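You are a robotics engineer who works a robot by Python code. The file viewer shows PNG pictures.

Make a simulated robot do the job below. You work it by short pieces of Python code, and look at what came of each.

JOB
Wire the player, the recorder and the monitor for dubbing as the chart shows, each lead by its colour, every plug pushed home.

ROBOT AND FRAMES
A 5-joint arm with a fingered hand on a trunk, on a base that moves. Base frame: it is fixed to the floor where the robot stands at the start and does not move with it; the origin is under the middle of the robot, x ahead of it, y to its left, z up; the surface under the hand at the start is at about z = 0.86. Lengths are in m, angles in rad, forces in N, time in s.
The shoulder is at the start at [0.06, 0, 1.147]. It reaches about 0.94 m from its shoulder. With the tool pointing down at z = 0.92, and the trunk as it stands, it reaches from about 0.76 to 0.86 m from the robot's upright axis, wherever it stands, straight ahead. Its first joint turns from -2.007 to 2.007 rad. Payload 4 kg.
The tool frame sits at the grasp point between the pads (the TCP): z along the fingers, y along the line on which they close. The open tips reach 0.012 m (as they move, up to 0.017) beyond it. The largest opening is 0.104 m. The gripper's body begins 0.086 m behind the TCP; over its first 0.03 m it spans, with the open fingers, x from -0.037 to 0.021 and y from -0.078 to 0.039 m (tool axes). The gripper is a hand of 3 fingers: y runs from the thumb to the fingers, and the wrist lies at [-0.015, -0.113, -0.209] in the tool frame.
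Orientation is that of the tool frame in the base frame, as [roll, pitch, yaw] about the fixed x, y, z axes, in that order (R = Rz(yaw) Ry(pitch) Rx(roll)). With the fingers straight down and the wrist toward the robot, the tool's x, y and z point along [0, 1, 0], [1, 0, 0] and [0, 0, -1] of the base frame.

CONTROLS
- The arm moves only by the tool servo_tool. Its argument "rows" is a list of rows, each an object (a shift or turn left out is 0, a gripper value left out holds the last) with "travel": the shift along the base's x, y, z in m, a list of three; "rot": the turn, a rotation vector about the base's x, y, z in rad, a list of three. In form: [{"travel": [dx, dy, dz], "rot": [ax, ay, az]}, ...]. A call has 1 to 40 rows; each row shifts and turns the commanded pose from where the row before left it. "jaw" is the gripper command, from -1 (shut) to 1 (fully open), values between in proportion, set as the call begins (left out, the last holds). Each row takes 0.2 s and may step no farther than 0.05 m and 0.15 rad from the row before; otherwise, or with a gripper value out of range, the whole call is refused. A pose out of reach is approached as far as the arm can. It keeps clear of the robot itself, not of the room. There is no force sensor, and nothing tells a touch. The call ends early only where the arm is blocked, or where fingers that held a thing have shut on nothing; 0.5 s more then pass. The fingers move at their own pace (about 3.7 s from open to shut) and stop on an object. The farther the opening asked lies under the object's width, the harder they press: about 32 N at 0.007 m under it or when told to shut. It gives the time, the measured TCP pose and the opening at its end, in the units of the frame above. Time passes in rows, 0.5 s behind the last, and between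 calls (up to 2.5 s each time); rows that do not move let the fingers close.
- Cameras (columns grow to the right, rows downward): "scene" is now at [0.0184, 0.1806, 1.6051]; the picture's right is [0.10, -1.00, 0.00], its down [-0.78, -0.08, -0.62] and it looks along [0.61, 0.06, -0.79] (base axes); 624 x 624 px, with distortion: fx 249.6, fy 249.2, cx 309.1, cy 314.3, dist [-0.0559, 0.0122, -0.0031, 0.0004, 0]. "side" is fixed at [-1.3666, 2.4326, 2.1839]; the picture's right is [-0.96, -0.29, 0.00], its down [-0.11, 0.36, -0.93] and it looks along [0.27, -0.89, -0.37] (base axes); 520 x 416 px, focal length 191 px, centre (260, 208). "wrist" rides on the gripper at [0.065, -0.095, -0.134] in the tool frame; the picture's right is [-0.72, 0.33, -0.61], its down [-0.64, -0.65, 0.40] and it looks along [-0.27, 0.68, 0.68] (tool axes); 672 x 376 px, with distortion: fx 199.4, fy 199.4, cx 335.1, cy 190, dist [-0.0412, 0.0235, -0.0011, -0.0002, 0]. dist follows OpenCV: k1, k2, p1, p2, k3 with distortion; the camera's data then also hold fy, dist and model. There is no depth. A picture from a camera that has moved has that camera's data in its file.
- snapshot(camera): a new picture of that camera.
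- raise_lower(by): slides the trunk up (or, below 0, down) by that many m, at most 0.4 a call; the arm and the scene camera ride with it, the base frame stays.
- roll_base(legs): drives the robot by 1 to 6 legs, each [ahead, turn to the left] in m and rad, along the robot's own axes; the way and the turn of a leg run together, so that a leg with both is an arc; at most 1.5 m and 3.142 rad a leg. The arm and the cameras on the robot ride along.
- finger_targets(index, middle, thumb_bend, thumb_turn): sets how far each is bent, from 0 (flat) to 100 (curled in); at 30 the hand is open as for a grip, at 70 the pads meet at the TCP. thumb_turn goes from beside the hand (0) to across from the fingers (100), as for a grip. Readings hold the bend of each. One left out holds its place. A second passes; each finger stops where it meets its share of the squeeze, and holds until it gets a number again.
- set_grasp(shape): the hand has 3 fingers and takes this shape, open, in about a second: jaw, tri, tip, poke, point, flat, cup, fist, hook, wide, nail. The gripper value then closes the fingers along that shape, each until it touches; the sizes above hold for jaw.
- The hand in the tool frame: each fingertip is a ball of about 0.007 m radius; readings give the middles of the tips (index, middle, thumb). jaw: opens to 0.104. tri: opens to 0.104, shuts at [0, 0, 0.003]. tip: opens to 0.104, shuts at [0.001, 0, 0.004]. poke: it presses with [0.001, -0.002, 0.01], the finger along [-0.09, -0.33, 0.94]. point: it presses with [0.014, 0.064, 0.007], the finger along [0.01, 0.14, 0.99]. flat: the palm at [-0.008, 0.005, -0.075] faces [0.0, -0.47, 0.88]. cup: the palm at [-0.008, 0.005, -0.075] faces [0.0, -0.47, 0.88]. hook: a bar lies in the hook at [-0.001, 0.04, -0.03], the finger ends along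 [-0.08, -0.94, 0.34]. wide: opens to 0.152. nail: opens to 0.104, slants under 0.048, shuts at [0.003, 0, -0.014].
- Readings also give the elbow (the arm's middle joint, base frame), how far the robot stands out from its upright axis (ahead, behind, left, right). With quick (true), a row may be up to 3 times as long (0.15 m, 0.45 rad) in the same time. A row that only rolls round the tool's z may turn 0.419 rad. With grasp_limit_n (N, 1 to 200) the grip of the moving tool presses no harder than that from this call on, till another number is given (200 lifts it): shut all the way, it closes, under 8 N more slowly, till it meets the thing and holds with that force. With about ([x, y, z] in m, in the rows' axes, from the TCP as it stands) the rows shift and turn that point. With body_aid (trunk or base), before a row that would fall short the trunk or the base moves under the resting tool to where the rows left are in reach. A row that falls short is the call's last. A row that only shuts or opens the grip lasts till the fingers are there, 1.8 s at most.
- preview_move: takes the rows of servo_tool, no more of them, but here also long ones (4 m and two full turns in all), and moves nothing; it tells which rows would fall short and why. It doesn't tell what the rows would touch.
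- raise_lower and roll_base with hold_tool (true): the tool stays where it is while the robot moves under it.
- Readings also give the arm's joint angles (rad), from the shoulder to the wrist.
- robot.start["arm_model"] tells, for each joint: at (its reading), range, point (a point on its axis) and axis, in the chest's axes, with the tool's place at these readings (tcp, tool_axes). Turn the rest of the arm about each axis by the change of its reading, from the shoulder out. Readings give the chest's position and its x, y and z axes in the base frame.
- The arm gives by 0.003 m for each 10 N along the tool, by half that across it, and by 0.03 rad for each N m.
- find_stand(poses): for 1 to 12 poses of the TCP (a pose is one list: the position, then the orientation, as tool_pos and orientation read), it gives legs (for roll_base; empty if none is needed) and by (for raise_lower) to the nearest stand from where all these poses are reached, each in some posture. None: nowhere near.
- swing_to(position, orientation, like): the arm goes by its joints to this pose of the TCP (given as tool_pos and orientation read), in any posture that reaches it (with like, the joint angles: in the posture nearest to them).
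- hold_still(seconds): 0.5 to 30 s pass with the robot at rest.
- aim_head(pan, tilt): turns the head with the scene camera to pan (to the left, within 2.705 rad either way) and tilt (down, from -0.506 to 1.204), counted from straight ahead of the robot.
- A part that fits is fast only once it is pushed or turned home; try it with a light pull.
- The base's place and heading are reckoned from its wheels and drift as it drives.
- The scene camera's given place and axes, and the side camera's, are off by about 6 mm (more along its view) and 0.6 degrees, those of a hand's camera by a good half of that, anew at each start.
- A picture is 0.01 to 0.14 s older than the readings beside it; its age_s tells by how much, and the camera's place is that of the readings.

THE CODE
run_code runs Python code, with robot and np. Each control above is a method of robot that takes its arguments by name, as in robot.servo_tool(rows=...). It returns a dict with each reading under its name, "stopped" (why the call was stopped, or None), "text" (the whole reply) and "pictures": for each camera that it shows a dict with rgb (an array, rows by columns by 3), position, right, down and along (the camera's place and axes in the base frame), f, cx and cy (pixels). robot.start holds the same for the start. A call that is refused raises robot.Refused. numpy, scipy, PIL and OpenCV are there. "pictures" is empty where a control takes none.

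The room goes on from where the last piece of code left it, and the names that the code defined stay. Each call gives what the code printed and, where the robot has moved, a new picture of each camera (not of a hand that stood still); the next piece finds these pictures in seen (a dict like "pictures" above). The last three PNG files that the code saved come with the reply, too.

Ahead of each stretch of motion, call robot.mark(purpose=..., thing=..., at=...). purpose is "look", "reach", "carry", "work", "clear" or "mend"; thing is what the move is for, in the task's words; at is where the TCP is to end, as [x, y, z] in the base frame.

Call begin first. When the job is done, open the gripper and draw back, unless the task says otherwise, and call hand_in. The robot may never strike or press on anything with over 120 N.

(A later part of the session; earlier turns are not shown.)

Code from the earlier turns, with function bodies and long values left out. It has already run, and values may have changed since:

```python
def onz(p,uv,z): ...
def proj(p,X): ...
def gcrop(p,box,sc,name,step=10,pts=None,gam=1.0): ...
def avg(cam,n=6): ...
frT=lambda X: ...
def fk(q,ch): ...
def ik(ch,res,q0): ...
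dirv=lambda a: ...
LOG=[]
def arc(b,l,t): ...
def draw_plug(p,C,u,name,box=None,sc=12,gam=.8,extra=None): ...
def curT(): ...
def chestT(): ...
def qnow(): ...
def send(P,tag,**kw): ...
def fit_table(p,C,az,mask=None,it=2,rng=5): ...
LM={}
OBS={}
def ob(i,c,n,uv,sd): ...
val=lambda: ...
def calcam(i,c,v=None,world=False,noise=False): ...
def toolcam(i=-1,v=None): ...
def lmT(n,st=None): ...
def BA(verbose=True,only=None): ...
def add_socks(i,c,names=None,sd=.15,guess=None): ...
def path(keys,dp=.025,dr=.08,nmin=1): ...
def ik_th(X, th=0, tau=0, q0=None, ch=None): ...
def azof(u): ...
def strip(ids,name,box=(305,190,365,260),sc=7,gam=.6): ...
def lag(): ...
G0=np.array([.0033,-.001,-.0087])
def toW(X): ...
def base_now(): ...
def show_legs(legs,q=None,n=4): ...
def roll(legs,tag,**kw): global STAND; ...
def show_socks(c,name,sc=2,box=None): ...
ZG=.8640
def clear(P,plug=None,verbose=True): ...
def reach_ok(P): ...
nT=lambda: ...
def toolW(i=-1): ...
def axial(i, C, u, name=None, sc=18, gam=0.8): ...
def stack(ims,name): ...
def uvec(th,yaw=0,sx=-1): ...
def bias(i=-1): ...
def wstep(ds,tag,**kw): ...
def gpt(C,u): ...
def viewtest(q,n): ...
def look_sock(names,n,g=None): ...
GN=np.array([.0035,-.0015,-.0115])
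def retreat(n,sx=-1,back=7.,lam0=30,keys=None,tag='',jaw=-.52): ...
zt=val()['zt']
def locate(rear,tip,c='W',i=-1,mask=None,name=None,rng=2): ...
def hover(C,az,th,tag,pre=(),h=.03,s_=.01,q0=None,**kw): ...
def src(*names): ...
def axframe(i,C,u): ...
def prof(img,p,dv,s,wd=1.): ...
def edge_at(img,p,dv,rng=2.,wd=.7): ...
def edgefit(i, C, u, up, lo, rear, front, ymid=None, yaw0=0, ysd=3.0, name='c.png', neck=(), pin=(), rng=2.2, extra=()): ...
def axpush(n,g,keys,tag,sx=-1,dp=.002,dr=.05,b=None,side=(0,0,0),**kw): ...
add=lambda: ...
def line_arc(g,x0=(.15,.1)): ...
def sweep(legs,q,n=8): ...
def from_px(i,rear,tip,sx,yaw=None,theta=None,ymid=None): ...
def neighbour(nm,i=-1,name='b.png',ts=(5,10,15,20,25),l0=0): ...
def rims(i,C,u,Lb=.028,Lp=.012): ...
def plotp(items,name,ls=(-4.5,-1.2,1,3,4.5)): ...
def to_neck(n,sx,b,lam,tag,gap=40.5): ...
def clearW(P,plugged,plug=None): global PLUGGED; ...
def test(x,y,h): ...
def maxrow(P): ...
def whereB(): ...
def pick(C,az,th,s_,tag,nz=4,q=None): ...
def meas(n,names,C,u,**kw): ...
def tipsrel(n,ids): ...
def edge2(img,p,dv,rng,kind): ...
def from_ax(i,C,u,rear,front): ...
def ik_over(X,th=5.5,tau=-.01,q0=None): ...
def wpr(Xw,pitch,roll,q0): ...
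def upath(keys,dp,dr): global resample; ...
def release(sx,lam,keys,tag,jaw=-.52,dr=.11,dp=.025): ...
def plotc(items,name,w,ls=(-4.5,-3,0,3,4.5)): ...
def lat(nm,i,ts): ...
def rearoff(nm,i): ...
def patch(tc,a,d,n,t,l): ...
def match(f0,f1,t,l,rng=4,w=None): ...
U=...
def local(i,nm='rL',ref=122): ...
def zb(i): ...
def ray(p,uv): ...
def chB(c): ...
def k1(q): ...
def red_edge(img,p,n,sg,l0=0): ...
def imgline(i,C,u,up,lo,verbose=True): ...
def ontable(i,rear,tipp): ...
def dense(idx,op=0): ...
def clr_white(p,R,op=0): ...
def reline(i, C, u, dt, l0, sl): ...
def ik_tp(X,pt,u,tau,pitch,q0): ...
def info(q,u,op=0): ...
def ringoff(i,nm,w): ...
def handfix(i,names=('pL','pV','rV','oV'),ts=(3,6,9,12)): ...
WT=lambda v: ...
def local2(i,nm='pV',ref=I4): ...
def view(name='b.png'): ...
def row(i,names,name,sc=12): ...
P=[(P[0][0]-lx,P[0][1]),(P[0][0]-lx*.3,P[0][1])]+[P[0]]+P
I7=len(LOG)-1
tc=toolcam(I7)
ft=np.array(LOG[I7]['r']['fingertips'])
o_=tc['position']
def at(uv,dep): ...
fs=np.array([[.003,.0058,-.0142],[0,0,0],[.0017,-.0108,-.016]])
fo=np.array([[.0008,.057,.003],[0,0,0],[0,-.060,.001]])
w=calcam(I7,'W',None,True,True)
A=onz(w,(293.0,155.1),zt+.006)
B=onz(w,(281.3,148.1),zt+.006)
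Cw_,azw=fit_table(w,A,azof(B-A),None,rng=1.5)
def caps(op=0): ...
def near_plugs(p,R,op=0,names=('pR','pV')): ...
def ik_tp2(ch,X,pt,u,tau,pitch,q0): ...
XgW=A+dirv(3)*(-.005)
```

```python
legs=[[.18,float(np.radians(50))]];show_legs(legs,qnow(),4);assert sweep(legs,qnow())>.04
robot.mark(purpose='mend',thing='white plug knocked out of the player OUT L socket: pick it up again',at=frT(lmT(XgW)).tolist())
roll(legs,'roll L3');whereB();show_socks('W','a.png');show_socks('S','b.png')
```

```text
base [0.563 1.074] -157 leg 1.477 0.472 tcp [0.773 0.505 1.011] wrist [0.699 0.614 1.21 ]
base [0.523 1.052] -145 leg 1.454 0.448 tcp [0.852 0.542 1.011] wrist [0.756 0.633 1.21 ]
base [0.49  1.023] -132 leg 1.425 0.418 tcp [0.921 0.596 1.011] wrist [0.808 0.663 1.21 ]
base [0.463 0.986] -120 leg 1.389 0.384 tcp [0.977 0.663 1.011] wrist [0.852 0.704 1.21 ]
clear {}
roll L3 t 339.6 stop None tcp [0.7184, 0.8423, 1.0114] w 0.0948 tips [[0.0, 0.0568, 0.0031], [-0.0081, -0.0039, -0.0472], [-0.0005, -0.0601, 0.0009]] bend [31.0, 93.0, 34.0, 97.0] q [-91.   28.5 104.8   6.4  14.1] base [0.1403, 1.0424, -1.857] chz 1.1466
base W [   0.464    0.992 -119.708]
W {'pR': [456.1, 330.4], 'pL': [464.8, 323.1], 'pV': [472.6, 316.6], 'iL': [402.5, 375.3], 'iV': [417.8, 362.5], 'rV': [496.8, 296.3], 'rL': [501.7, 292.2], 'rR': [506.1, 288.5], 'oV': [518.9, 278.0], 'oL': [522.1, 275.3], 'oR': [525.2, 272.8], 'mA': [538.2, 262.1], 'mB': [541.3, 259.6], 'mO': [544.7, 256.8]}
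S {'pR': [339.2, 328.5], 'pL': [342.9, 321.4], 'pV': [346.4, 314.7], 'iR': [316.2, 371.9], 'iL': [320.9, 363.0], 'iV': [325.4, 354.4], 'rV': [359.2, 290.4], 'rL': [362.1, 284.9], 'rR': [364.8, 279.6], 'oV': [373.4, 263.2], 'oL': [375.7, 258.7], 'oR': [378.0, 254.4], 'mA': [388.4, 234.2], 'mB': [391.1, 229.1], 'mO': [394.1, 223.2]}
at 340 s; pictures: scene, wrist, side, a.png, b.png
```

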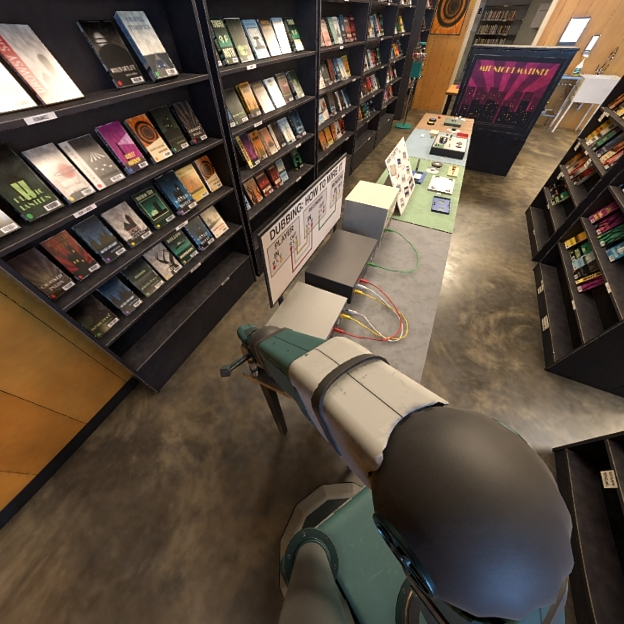

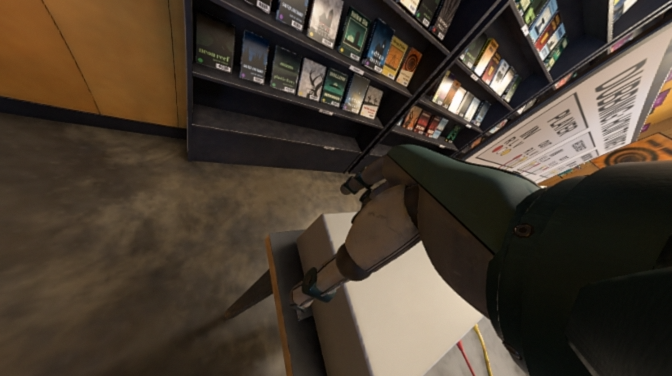

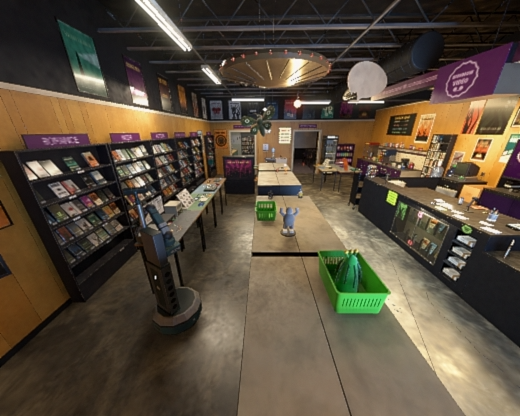

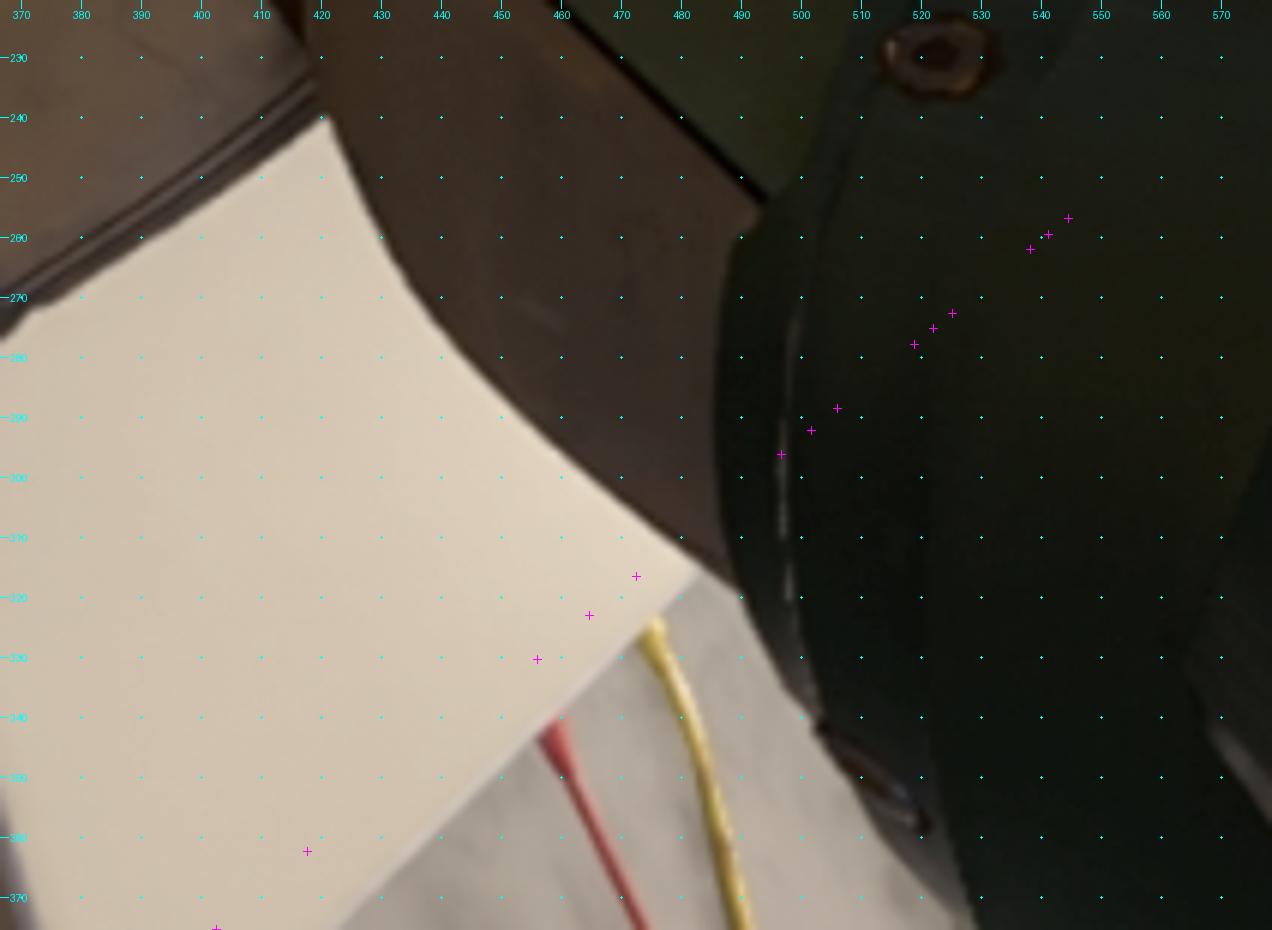

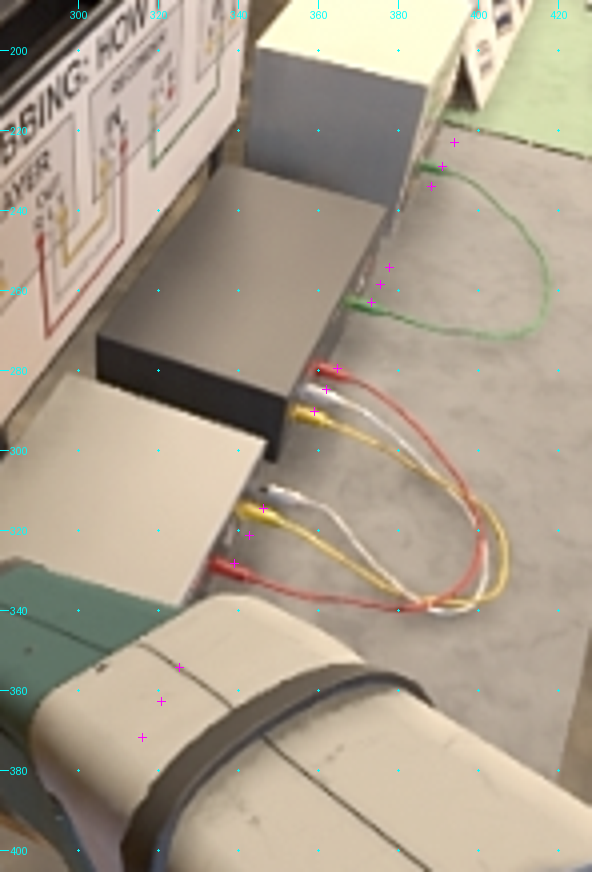

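```python
I8=len(LOG)-1;LOG[-1]['S']=avg('scene',8)
gcrop(LOG[-1]['S'],(325,255,395,340),14,'a.png',5,gam=.8)
cam=calcam(I7,'S',None,True,True);gcrop(cam,(180,275,250,372),12,'b.png',5,gam=.8,pts=proj(cam,np.array([LM[n_](val())-[x_,0,0] for n_ in('pR','pV','rV','rL','rR','oV') for x_ in(0,.028)])))
```

```text
at 343 s; pictures: a.png, b.png
```

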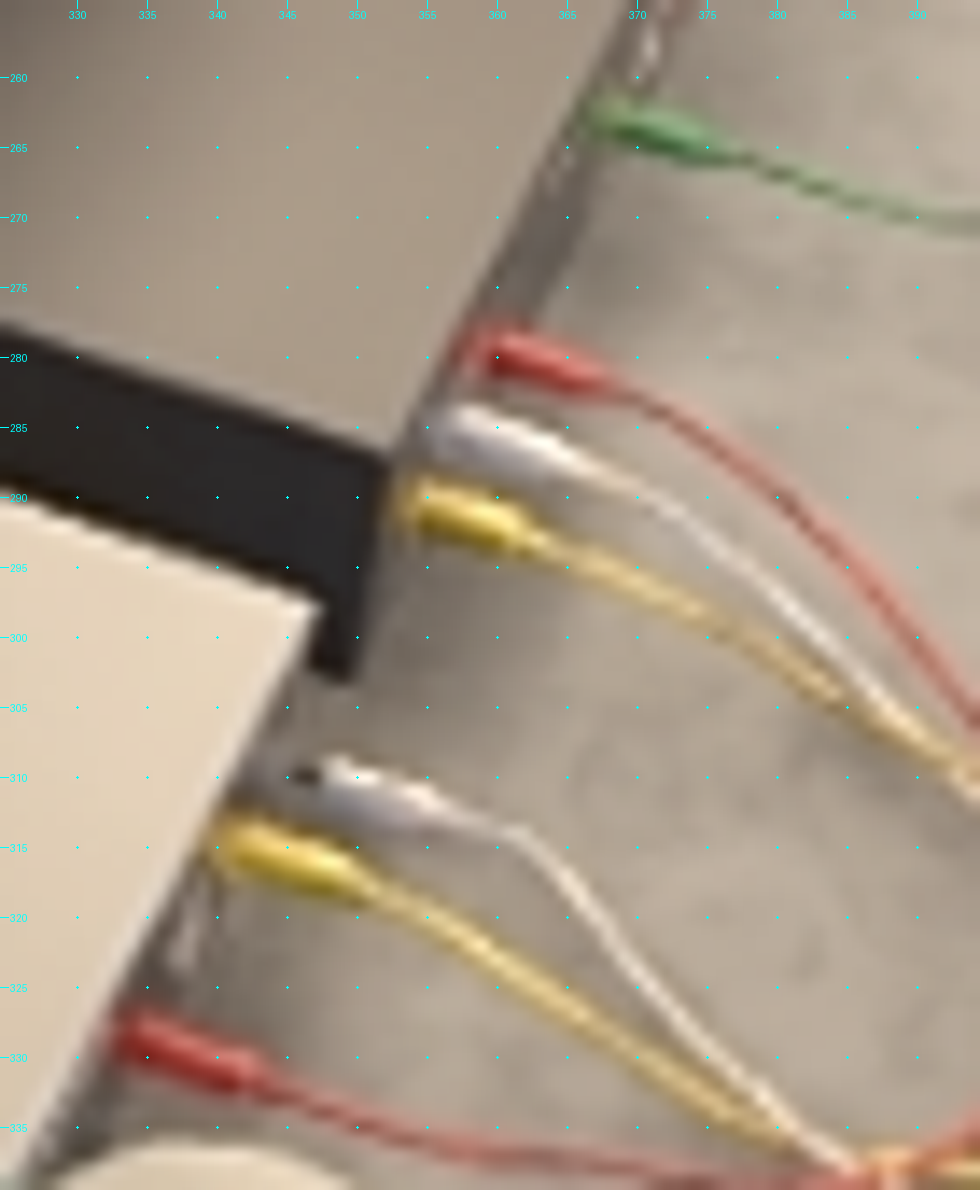

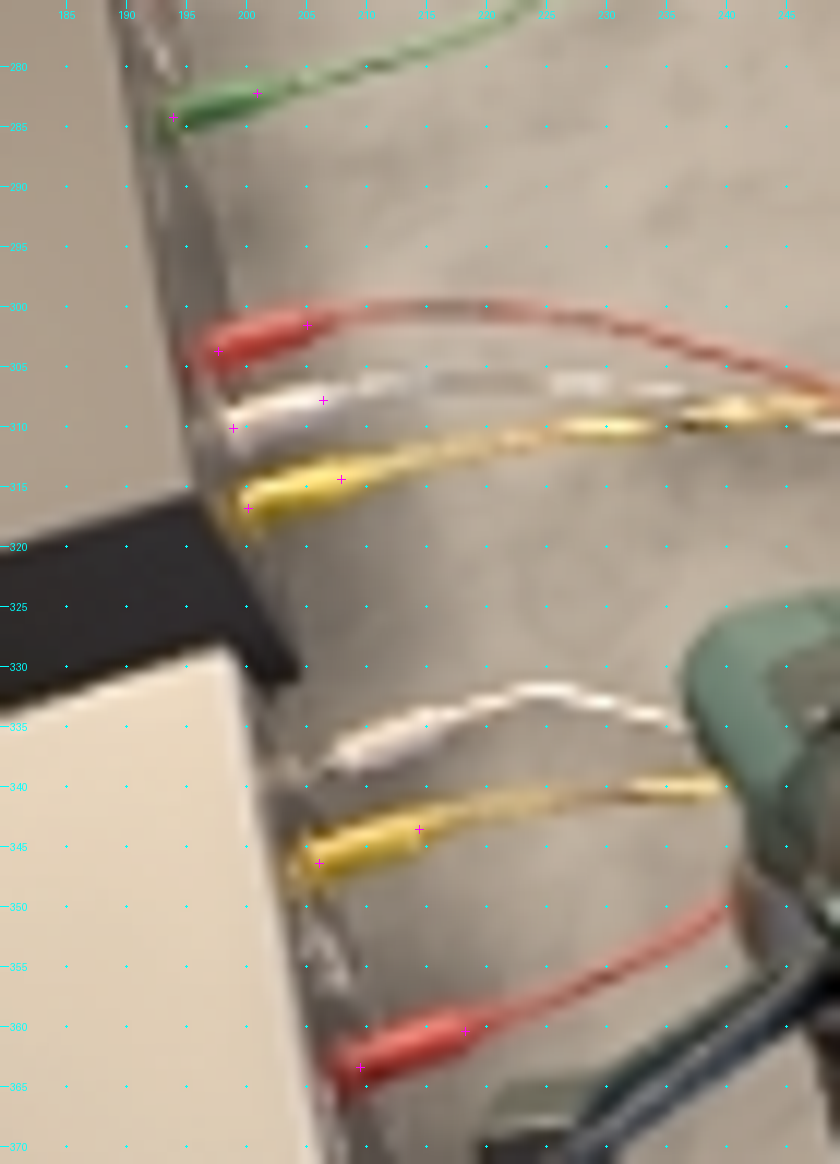

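```python
for n_,uv in dict(pR=(334.3,328.8),pV=(341.6,315.1),rV=(354.5,290.7),rL=(357.3,285.1),rR=(360,279.7),oV=(368.5,263.3),mB=(386.2,229.1)).items():ob(I8,'S',n_,np.array(uv),.6)
BA(1);whereB()
Xg=lmT(XgW);qh,er=ik_th(Xg+WT([-6,0,66]),-18,-.01);assert er<1e-4;print(np.degrees(qh).round(0),'nail',azof(fk(qh,chestT())[1][:,0])-azof(nT()))
qm,er=ik_th(lmT([.78,.36,1.012]),-16,-.01,q0=qh);assert er<1e-4
P=path([qm,qh],dp=.045,dr=.11);print(len(P),maxrow(P));print([toW(p+R@G0).round(3).tolist() for p,R in P]);assert clear(P)>.02 and reach_ok(P) and maxrow(P)[0]<.05
send(P,'w1b hover',jaw=-.64,grasp_limit_n=20);I9=len(LOG)-1;LOG[-1]['W']=avg('wrist',10)
cam=calcam(-1,'W',None,True,True);U=proj(cam,np.array([LM[n_](val())-[x_,0,0] for n_ in('pR','pL','pV','rV','rL','rR','oV') for x_ in(0,.028)]));print(U.round(1))
gcrop(cam,(215,110,395,340),5,'a.png',10,gam=.7,pts=U)
```

```text
151 S {'pR': [0.0, 0.2], 'pV': [0.0, -0.0], 'rV': [-0.1, -0.1], 'rL': [-0.1, -0.0], 'rR': [0.0, 0.0], 'oV': [0.1, -0.0], 'mB': [0.1, -0.2]}
tips [[1.2, 0.7], [-0.4, 0.5], [1.1, -0.9], [0.3, 0.5], [1.4, 0.4], [0.9, 1.5], [0.2, 1.7], [0.9, 1.6], [1.6, 1.7]]
cost 734.8 806 | dW0 0.6±0.1, wW0 5.5±0.5, dW1 0.5±0.1, wW1 -3.2±0.4, dW2 -6.4±0.2, wW2 9.3±0.3, zt 859.3±0.8, zs 899.8±0.2, dXr 0.0±0.1, dXm 0.3±0.3, sp 34.0±0.0, YrL 162.8±0.1, YoL -19.0±0.1, dXf 1.1±0.7, st10x 55.1±1.3, st10y 56.0±1.7, st10a 63.6±4.8
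base W [   0.456    0.986 -120.36 ]
[-55.  57.  70.  12.  28.] nail 3.173284887645183
14 (np.float64(0.05327811773632777), np.float64(0.10699523558495111))
[[0.967, 0.659, 1.021], [0.954, 0.642, 1.021], [0.939, 0.623, 1.021], [0.92, 0.598, 1.02], [0.896, 0.568, 1.02], [0.869, 0.53, 1.02], [0.84, 0.488, 1.019], [0.812, 0.442, 1.017], [0.79, 0.395, 1.015], [0.778, 0.351, 1.01], [0.773, 0.319, 0.99], [0.77, 0.298, 0.967], [0.769, 0.284, 0.947], [0.77, 0.272, 0.93]]
clear {'player': (40, 12, 7), 'rec': (39, 13, 2), 'pV': (40, 13, 8), 'rV': (57, 13, 1)}
Traceback (most recent call last):
  File "code217", line 5, in <module>
    P=path([qm,qh],dp=.045,dr=.11);print(len(P),maxrow(P));print([toW(p+R@G0).round(3).tolist() for p,R in P]);assert clear(P)>.02 and reach_ok(P) and maxrow(P)[0]<.05
                                                                                                                      ^^^^^^^^^^^^^^^^^^^^^^^^^^^^^^^^^^^^^^^^^^^^^^^^^
AssertionError
at 345 s; pictures: scene, wrist, side
```

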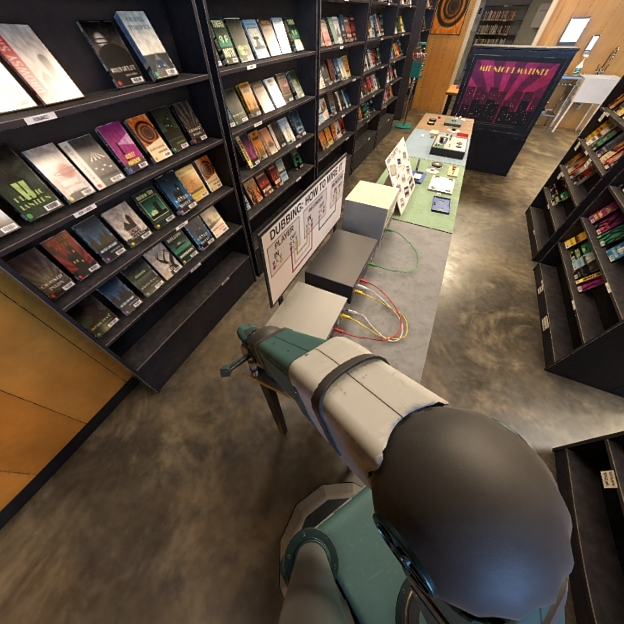

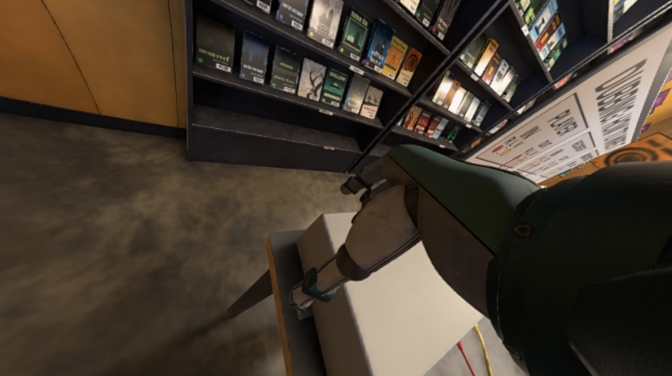

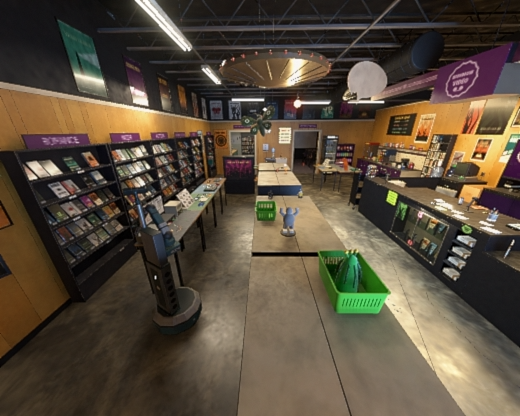

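```python
P=path([qm,qh],dp=.034,dr=.10);print(len(P),maxrow(P));assert clear(P)>.02 and reach_ok(P) and maxrow(P)[0]<.05
send(P,'w1b hover',jaw=-.64,grasp_limit_n=20);I9=len(LOG)-1;LOG[-1]['W']=avg('wrist',10)
cam=calcam(-1,'W',None,True,True);U=proj(cam,np.array([LM[n_](val())-[x_,0,0] for n_ in('pR','pL','pV','rV','rL','rR','oV') for x_ in(0,.028)]));print(U.round(1))
gcrop(cam,(185,100,395,376),4,'a.png',10,gam=.7,pts=U);gcrop(cam,(265,195,355,275),12,'b.png',5,gam=.7)
```

```text
18 (np.float64(0.040806681823019976), np.float64(0.08249426992791133))
clear {'player': (40, 16, 7), 'rec': (39, 17, 2), 'pV': (40, 17, 8), 'rV': (57, 17, 1)}
w1b hover t 350.7 stop None tcp [0.6181, 0.4191, 0.9206] w 0.0195 tips [[0.0037, 0.0165, -0.0139], [-0.0084, -0.0035, -0.0468], [0.0027, -0.0174, -0.0153]] bend [72.0, 93.0, 50.0, 100.0] q [-55.4  57.5  69.4  12.2  28.1] base [0.1403, 1.0424, -1.857] chz 1.1466
  n 17 T [0.7158 0.2155 0.9194] err mm [ 0.79 -1.4  -1.28] deg [0.12 0.09 0.04]
[[146.6 397. ]
 [194.6 423.6]
 [205.  321.3]
 [242.5 343.2]
 [241.1 273.5]
 [272.8 292.3]
 [317.  173. ]
 [336.7 184.7]
 [327.8 158.6]
 [345.8 169.3]
 [336.9 146.7]
 [353.4 156.5]
 [358.9 117.8]
 [371.8 125.5]]
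at 351 s; pictures: scene, wrist, side, a.png, b.png
```

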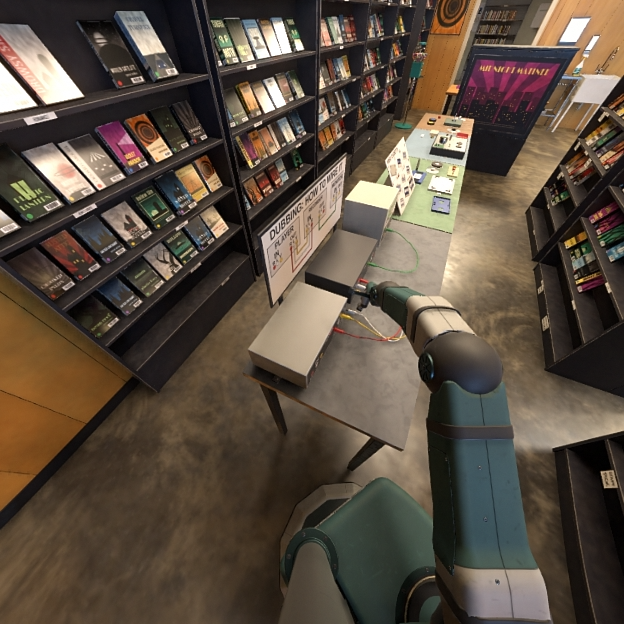

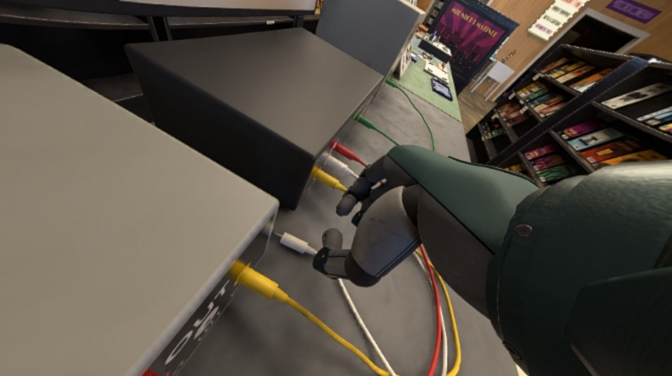

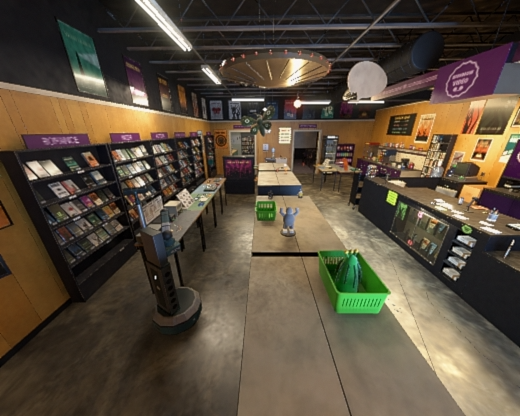

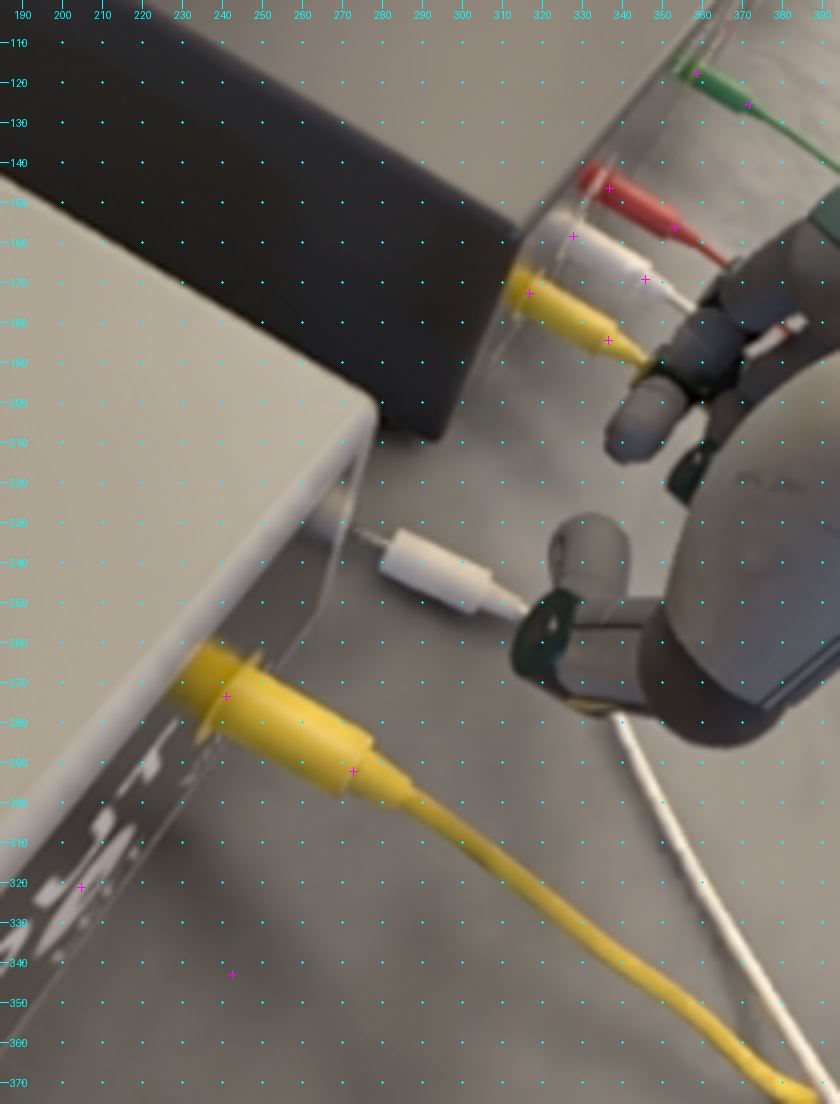

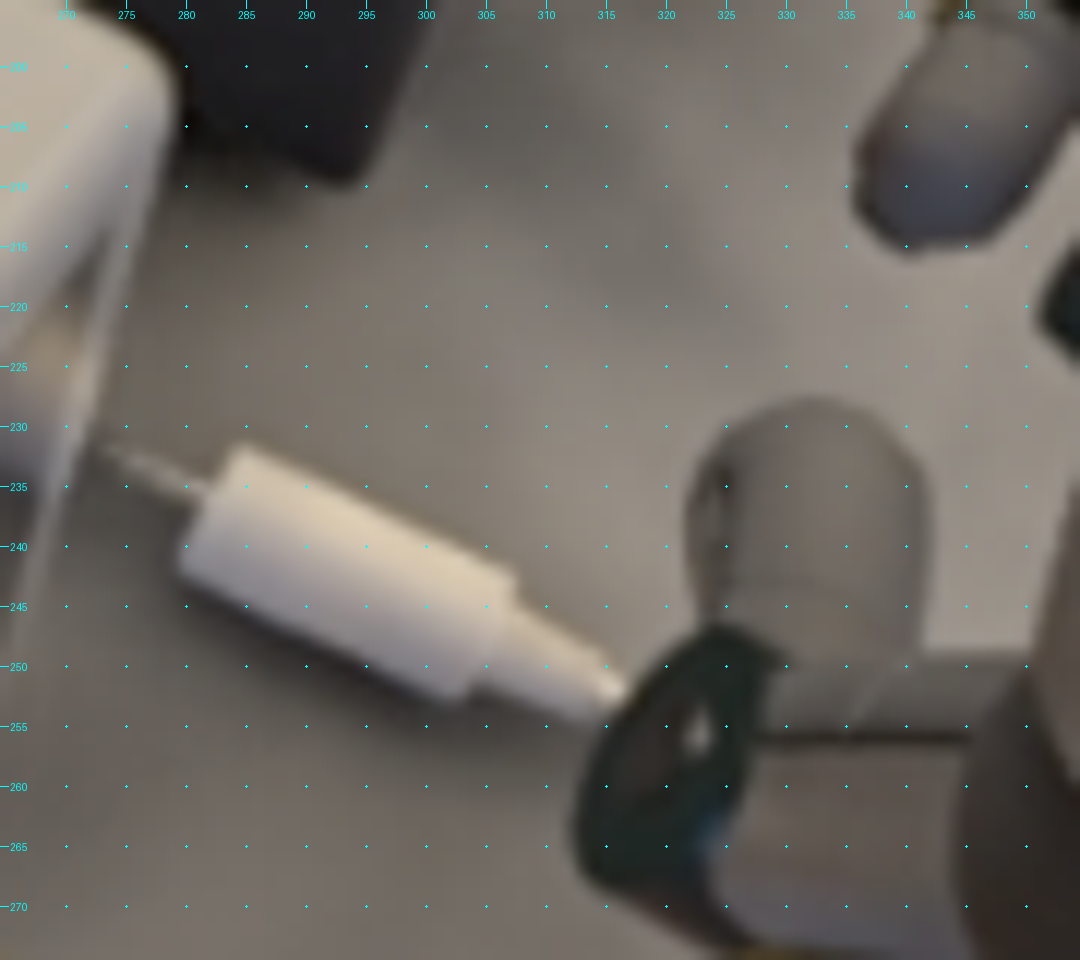

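```python
for n_ in('pR','pL','pV','rV','rL','rR','oV'):LM[n_+'r']=(lambda v,n_=n_:LM[n_](v)-np.array([.028,0,0]))
def plug_px(i,C,u,fr=(.15,.3,.45,.6,.75)):
    # where the rear centre of a plug is seen, from its two sides and its two rear corners
    tc,a,d,n=axframe(i,C,u);L=np.linalg.norm(proj(tc,C+u*.028)-a);w=np.cross(u,C-tc['position']);w/=np.linalg.norm(w);hv=(proj(tc,C+w*.006)-proj(tc,C-w*.006))/2;hv*=np.sign(hv@n)
    l=0
    for it in range(2):
        E=np.array([[edge_at(tc['rgb'],a+d*f*L+n*l+sg*hv,n,2.5 if it==0 else 1.)[0] for sg in(-1,1)] for f in fr]);l+=np.median(E.mean(1))
    T=[edge_at(tc['rgb'],a+n*l+sg*hv*.84,d,2.5,.25)[0] for sg in(-1,1)]
    return a+n*l+d*np.mean(T),round(float(l),2),np.round(T,2),np.polyfit(np.array(fr)*L,E.mean(1),1)[0]
def add_plugs(i,names,sd=.25):
    i%=len(LOG);p,R=toolW(i);u=R.T@[1,0,0]
    for nm in names:
        uv,l,T,sl=plug_px(i,R.T@(LM[nm+'r'](val())-p),u);print(nm,'side',l,'rear',T,'slope',round(sl,3));ob(i,'W',nm+'r',uv,sd)
add_plugs(I9,['pV','rV','rL','rR','oV']);add_socks(I9,'W',['pL'],.3);BA(1);whereB();print('bias',bias()*1e3)
cw,uw=ontable(I9,(305,248),(282,237))
for it in range(2):
    uv,l,T,sl=plug_px(I9,cw,uw);tc,a,d,n=axframe(I9,cw,uw);cw,uw=ontable(I9,uv-n*sl*11.5,uv+d*25+n*sl*13.5);print(l,T,sl)
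p,R=toolW(I9);CwW=p+R@cw;azwW=azof(R@uw);print(CwW,azwW)
stack([axial(I9,cw,uw)],'a.png')
```

```text
pV side 0.8 rear [-0.75 -0.5 ] slope -0.017
rV side -0.18 rear [0.75 0.15] slope 0.007
rL side 1.12 rear [-0.   0.6] slope -0.031
rR side -1.3 rear [ 0.55 -0.15] slope 0.0
oV side -1.18 rear [ 0.45 -0.05] slope 0.007
  note 152 W pL [205.  321.3] [206.5 321.3] [9.91 0.72 8.7 ]
152 W {'pVr': [-0.1, 0.1], 'rVr': [0.3, 0.0], 'rLr': [-0.6, 1.0], 'rRr': [0.5, -1.1], 'oVr': [0.2, -1.0], 'pL': [-0.1, -0.1]}
tips [[1.2, 0.7], [-0.4, 0.5], [1.1, -0.9], [0.3, 0.5], [1.5, 0.4], [0.9, 1.5], [0.2, 1.7], [1.0, 1.6], [1.6, 1.7]]
cost 779.4 818 | dW0 0.6±0.1, wW0 5.7±0.5, dW1 0.5±0.1, wW1 -3.2±0.4, dW2 -6.4±0.2, wW2 9.2±0.3, zt 859.3±0.8, zs 899.8±0.2, dXr 0.1±0.1, dXm 0.3±0.3, sp 34.0±0.0, YrL 162.8±0.1, YoL -19.0±0.1, dXf 1.1±0.7, st10x 55.2±0.4, st10y 56.6±0.4, st10a 58.8±1.5
base W [   0.46     0.989 -120.637]
bias [-0.023  -0.0868  0.4426]
0.1 [-0.35 -0.2 ] -0.0025864255964299213
-0.03 [-0.05  0.05] 0.0025876798453409603
[0.7804 0.2716 0.8653] 5.0663367256893705
152 model length px 25.76 a [305.2806 248.0511] d [-0.9021 -0.4316]
at 351 s; pictures: a.png
```

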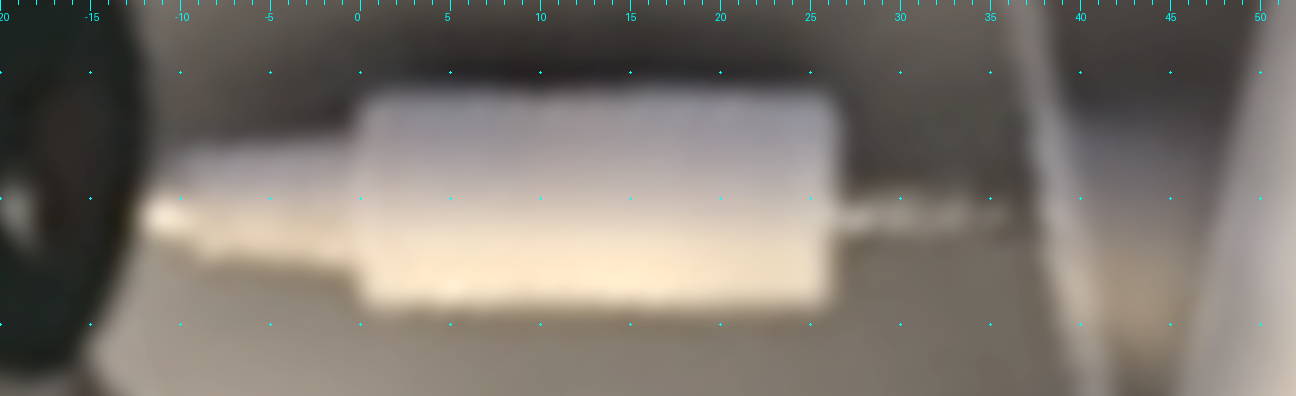

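```python
for n_ in('rLr','rRr','oVr'):ob(I9,'W',n_,OBS[(I9,'W')][n_][0],1.5)
BA(1);tc,a,d,n=axframe(I9,cw,uw);cw,uw=ontable(I9,a,a+d*25);p,R=toolW(I9);CwW=p+R@cw;azwW=azof(R@uw);print(CwW,azwW,'bias',bias()*1e3)
Cq=lmT(CwW);azq=azwW+azof(nT());Xg=Cq+dirv(azq)*(-.005);Xg[2]=ZG+.0005
qa,er=ik_th(Xg+[0,0,.025],-17,-.01,q0=qnow());qb,er2=ik_th(Xg,-17,-.01,q0=qa);assert er+er2<1e-4;print('mis',azof(fk(qb,chestT())[1][:,0])-azq)
P=path([qa,qb],dp=.011,dr=.06);m_=[min(near_plugs(*x,.017,('pV','rV')).values()) for x in P];print(m_);assert clear(P)>.004 and min(m_)>6 and reach_ok(P)
send(P,'w1b down');p,R=curT();print('off',((Xg-(p+R@G0))*1e3).round(1),lag());I10=len(LOG)-1;LOG[-1]['W']=avg('wrist',10)
p,R=toolW();cw,uw=R.T@(CwW-p),R.T@dirv(azwW);print(plug_px(I10,cw,uw,(.3,.45,.6,.75)))
strip([146,132,I10],'a.png',box=(275,180,365,265),sc=5)
```

```text
152 W {'pVr': [-0.0, 0.1], 'rVr': [0.3, -0.2], 'rLr': [-0.6, 0.9], 'rRr': [0.4, -1.3], 'oVr': [0.1, -1.2], 'pL': [-0.1, -0.1]}
tips [[1.2, 0.7], [-0.4, 0.5], [1.1, -0.9], [0.3, 0.5], [1.5, 0.4], [0.9, 1.5], [0.2, 1.7], [1.0, 1.6], [1.6, 1.7]]
cost 741.2 818 | dW0 0.6±0.1, wW0 5.5±0.5, dW1 0.5±0.1, wW1 -3.2±0.4, dW2 -6.4±0.2, wW2 9.3±0.3, zt 859.3±0.8, zs 899.8±0.2, dXr 0.1±0.1, dXm 0.3±0.3, sp 34.0±0.0, YrL 162.8±0.1, YoL -19.0±0.1, dXf 1.1±0.7, st10x 55.2±0.4, st10y 56.4±0.4, st10a 58.0±2.1
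[0.7804 0.2717 0.8653] 5.016852374697784 bias [-0.0302 -0.0195  0.2494]
mis -0.7037846246652425
[38.1, 33.4, 27.0, 19.6, 15.5, 16.2, 15.5, 13.0]
clear {'player': (34, 7, 10), 'rec': (31, 7, 2), 'table': (2, 7, 0), 'pV': (14, 4, 8), 'rV': (28, 6, 2)}
w1b down t 352.7 stop None tcp [0.6238, 0.4231, 0.8583] w 0.0195 tips [[0.0037, 0.0165, -0.0139], [-0.0084, -0.0035, -0.0468], [0.0027, -0.0174, -0.0153]] bend [72.0, 93.0, 50.0, 100.0] q [-55.8  64.7  66.9   7.7  26.8] base [0.1403, 1.0424, -1.857] chz 1.1466
  n 7 T [0.72   0.2192 0.8571] err mm [-0.51  3.72  1.91] deg [-0.1  -0.06  0.12]
off [ 0.5 -3.7 -1.9] [-0.07  2.28 -0.08]
(array([330.1386, 220.9554]), -0.8, array([-1.5, -1.4]), np.float64(0.0010380673573381816))
at 353 s; pictures: scene, wrist, side, a.png
```

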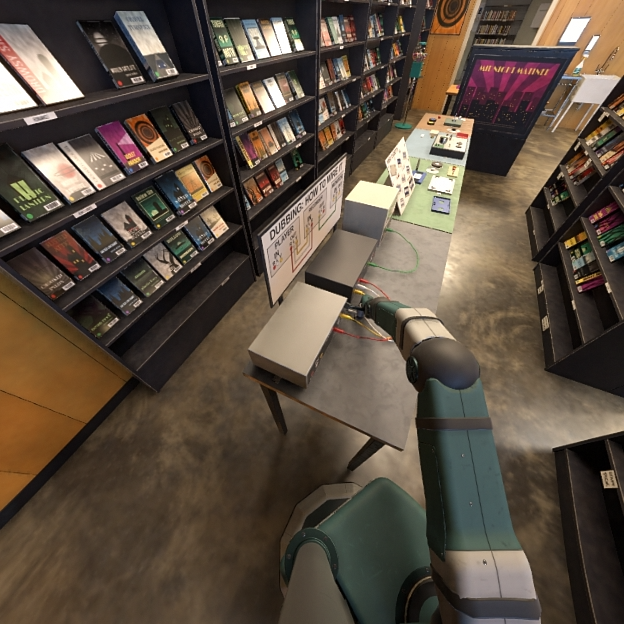

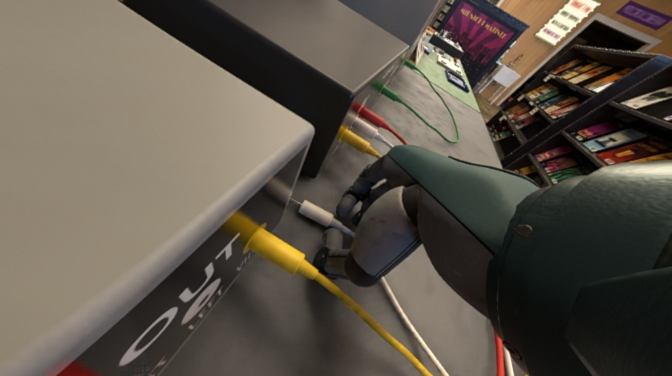

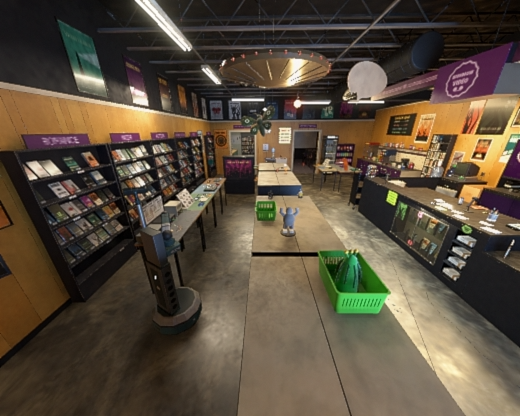

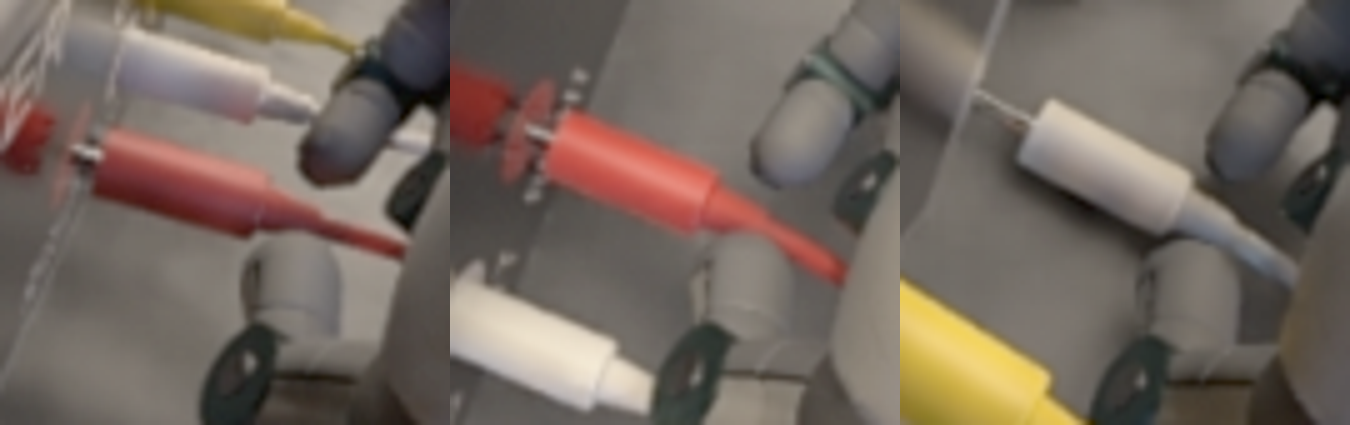

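```python
add_plugs(I10,['pV','rV']);add_socks(I10,'W',['pL'],.3);BA(1);print('bias',bias()*1e3)
uv=plug_px(I10,cw,uw,(.3,.45,.6,.75))[0];tc,a,d,n=axframe(I10,cw,uw);cw,uw=ontable(I10,uv,uv+d*30);p,R=toolW();print('rear in tool',cw,uw,'W',p+R@cw,'axis at x=3.5',gpt(cw,uw),'s',(gpt(cw,uw)-cw)@uw)
print('GN - axis in W',(R@(GN-(cw-uw*.0062))*1e3).round(2),'G0 z',(p+R@G0)[2])
for i in(139,120,106):p_,R_=toolW(i);print(i,(p_+R_@G0)[2].round(4),(p_+R_@GN)[2].round(4))
```

```text
pV side -1.78 rear [-1.1  -2.15] slope -0.004
rV side -0.35 rear [-0.9  -0.95] slope 0.004
  note 153 W pL [203.1 295. ] [202.5 299.5] [10.21  0.63 10.36]
153 W {'pVr': [-0.0, 0.3], 'rVr': [-0.2, 0.0], 'pL': [0.1, -0.7]}
tips [[1.2, 0.7], [-0.4, 0.5], [1.1, -0.9], [0.3, 0.5], [1.4, 0.4], [0.9, 1.5], [0.2, 1.7], [0.9, 1.6], [1.6, 1.7]]
cost 757.9 824 | dW0 0.6±0.1, wW0 5.5±0.5, dW1 0.5±0.1, wW1 -3.2±0.4, dW2 -6.4±0.2, wW2 9.3±0.3, zt 859.3±0.8, zs 899.8±0.2, dXr 0.0±0.1, dXm 0.2±0.3, sp 34.0±0.0, YrL 162.8±0.1, YoL -19.0±0.1, dXf 1.1±0.7, st10x 55.6±0.3, st10y 55.8±0.3, st10a 56.9±1.6
bias [ 0.3804 -0.5528 -0.1623]
rear in tool [ 0.007   0.0017 -0.0066] [ 0.9559 -0.0126  0.2935] W [0.7799 0.2714 0.8653] axis at x=3.5 [ 0.0035  0.0018 -0.0077] s -0.0037083979483510526
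GN - axis in W [1.11 3.43 3.64] G0 z 0.8662425194590875
139 0.8631 0.8658
120 0.8629 0.8656
106 0.8632 0.866
at 353 s; pictures: none, as the robot has not moved
```

```python
wstep([[-1.,-2.4,-1.2],[0,-.5,-2.0]],'w1b set');print(lag())
wstep([[0,0,-.6]]+[[0,0,0]]*4,'w1b shut',jaw=-1,grasp_limit_n=5);print(lag());I11=len(LOG)-1;LOG[-1]['W']=avg('wrist',12)
add_plugs(I11,['pV','rV']);add_socks(I11,'W',['pL'],.5);BA(1);p,R=toolW();print('bias',bias()*1e3,'G0 z',(p+R@G0)[2])
cw,uw=R.T@(CwW-p),R.T@dirv(azwW)
for it in range(3):
    uv,l,T,sl=plug_px(I11,cw,uw,(.2,.35,.5,.65,.8,.9));tc,a,d,n=axframe(I11,cw,uw);cw,uw=ontable(I11,uv-n*sl*19,uv+d*33+n*sl*14);print(l,T,round(sl,3))
print(cw,uw,'W',p+R@cw,'axis at x=3.5',gpt(cw,uw),rims(I11,cw,uw))
strip([I10,I11-1,I11,148],'a.png',box=(275,180,365,265),sc=4);stack([axial(I11,cw,uw)],'b.png')
```

```text
w1b set t 353.4 stop None tcp [0.6225, 0.4202, 0.8537] w 0.0195 tips [[0.0037, 0.0165, -0.0139], [-0.0084, -0.0035, -0.0468], [0.0027, -0.0174, -0.0153]] bend [72.0, 93.0, 50.0, 100.0] q [-55.7  65.2  66.1   7.9  26.7] base [0.1403, 1.0424, -1.857] chz 1.1466
  T [0.7185 0.2151 0.8548] moved mm [-1.45 -4.1  -2.38] deg [-0.03 -0.05 -0.18]
[-0.23  1.02  0.75]
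w1b shut t 356.0 stop None tcp [0.6228, 0.4201, 0.8532] w 0.0008 tips [[0.0034, 0.0035, -0.0144], [-0.009, -0.0035, -0.0571], [0.0033, -0.012, -0.015]] bend [76.0, 99.0, 50.0, 100.0] q [-55.7  65.3  65.9   7.9  26.7] base [0.1403, 1.0424, -1.857] chz 1.1466
  T [0.7188 0.2149 0.8544] moved mm [ 0.29 -0.19 -0.4 ] deg [ 0.   -0.01  0.01]
[-0.32  1.22  0.83]
pV side 2.25 rear [-1.45 -1.1 ] slope -0.007
rV side 0.82 rear [-0.6 -1. ] slope 0.004
  note 155 W pL [191.2 305.8] [193.9 304.4] [ 9.91  0.64 10.15]
155 W {'pVr': [-0.3, 0.2], 'rVr': [-0.1, -0.1], 'pL': [0.3, -0.1]}
tips [[1.2, 0.7], [-0.4, 0.5], [1.1, -0.9], [0.3, 0.5], [1.4, 0.4], [0.9, 1.4], [0.2, 1.7], [0.9, 1.6], [1.6, 1.6]]
cost 768.9 830 | dW0 0.6±0.1, wW0 5.6±0.5, dW1 0.5±0.1, wW1 -3.1±0.4, dW2 -6.4±0.2, wW2 9.2±0.3, zt 859.3±0.8, zs 899.9±0.2, dXr 0.0±0.1, dXm 0.2±0.3, sp 34.0±0.0, YrL 162.8±0.1, YoL -19.0±0.1, dXf 1.1±0.7, st10x 55.8±0.2, st10y 56.1±0.2, st10a 57.1±1.5
bias [ 0.4401  0.5264 -0.3723] G0 z 0.8632526652955387
-1.41 [2.05 1.8 ] -0.013
-0.0 [ 0.15 -0.2 ] -0.001
-0.0 [ 0.15 -0.2 ] 0.0
[ 0.0109 -0.0027 -0.0086] [ 0.9552 -0.0326  0.2941] W [0.7819 0.2731 0.8653] axis at x=3.5 [ 0.0035 -0.0024 -0.0108] [34.534  14.111  -0.7979]
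155 model length px 33.32 a [326.5135 221.4936] d [-0.8908 -0.4543]
at 356 s; pictures: scene, wrist, side, a.png, b.png
```

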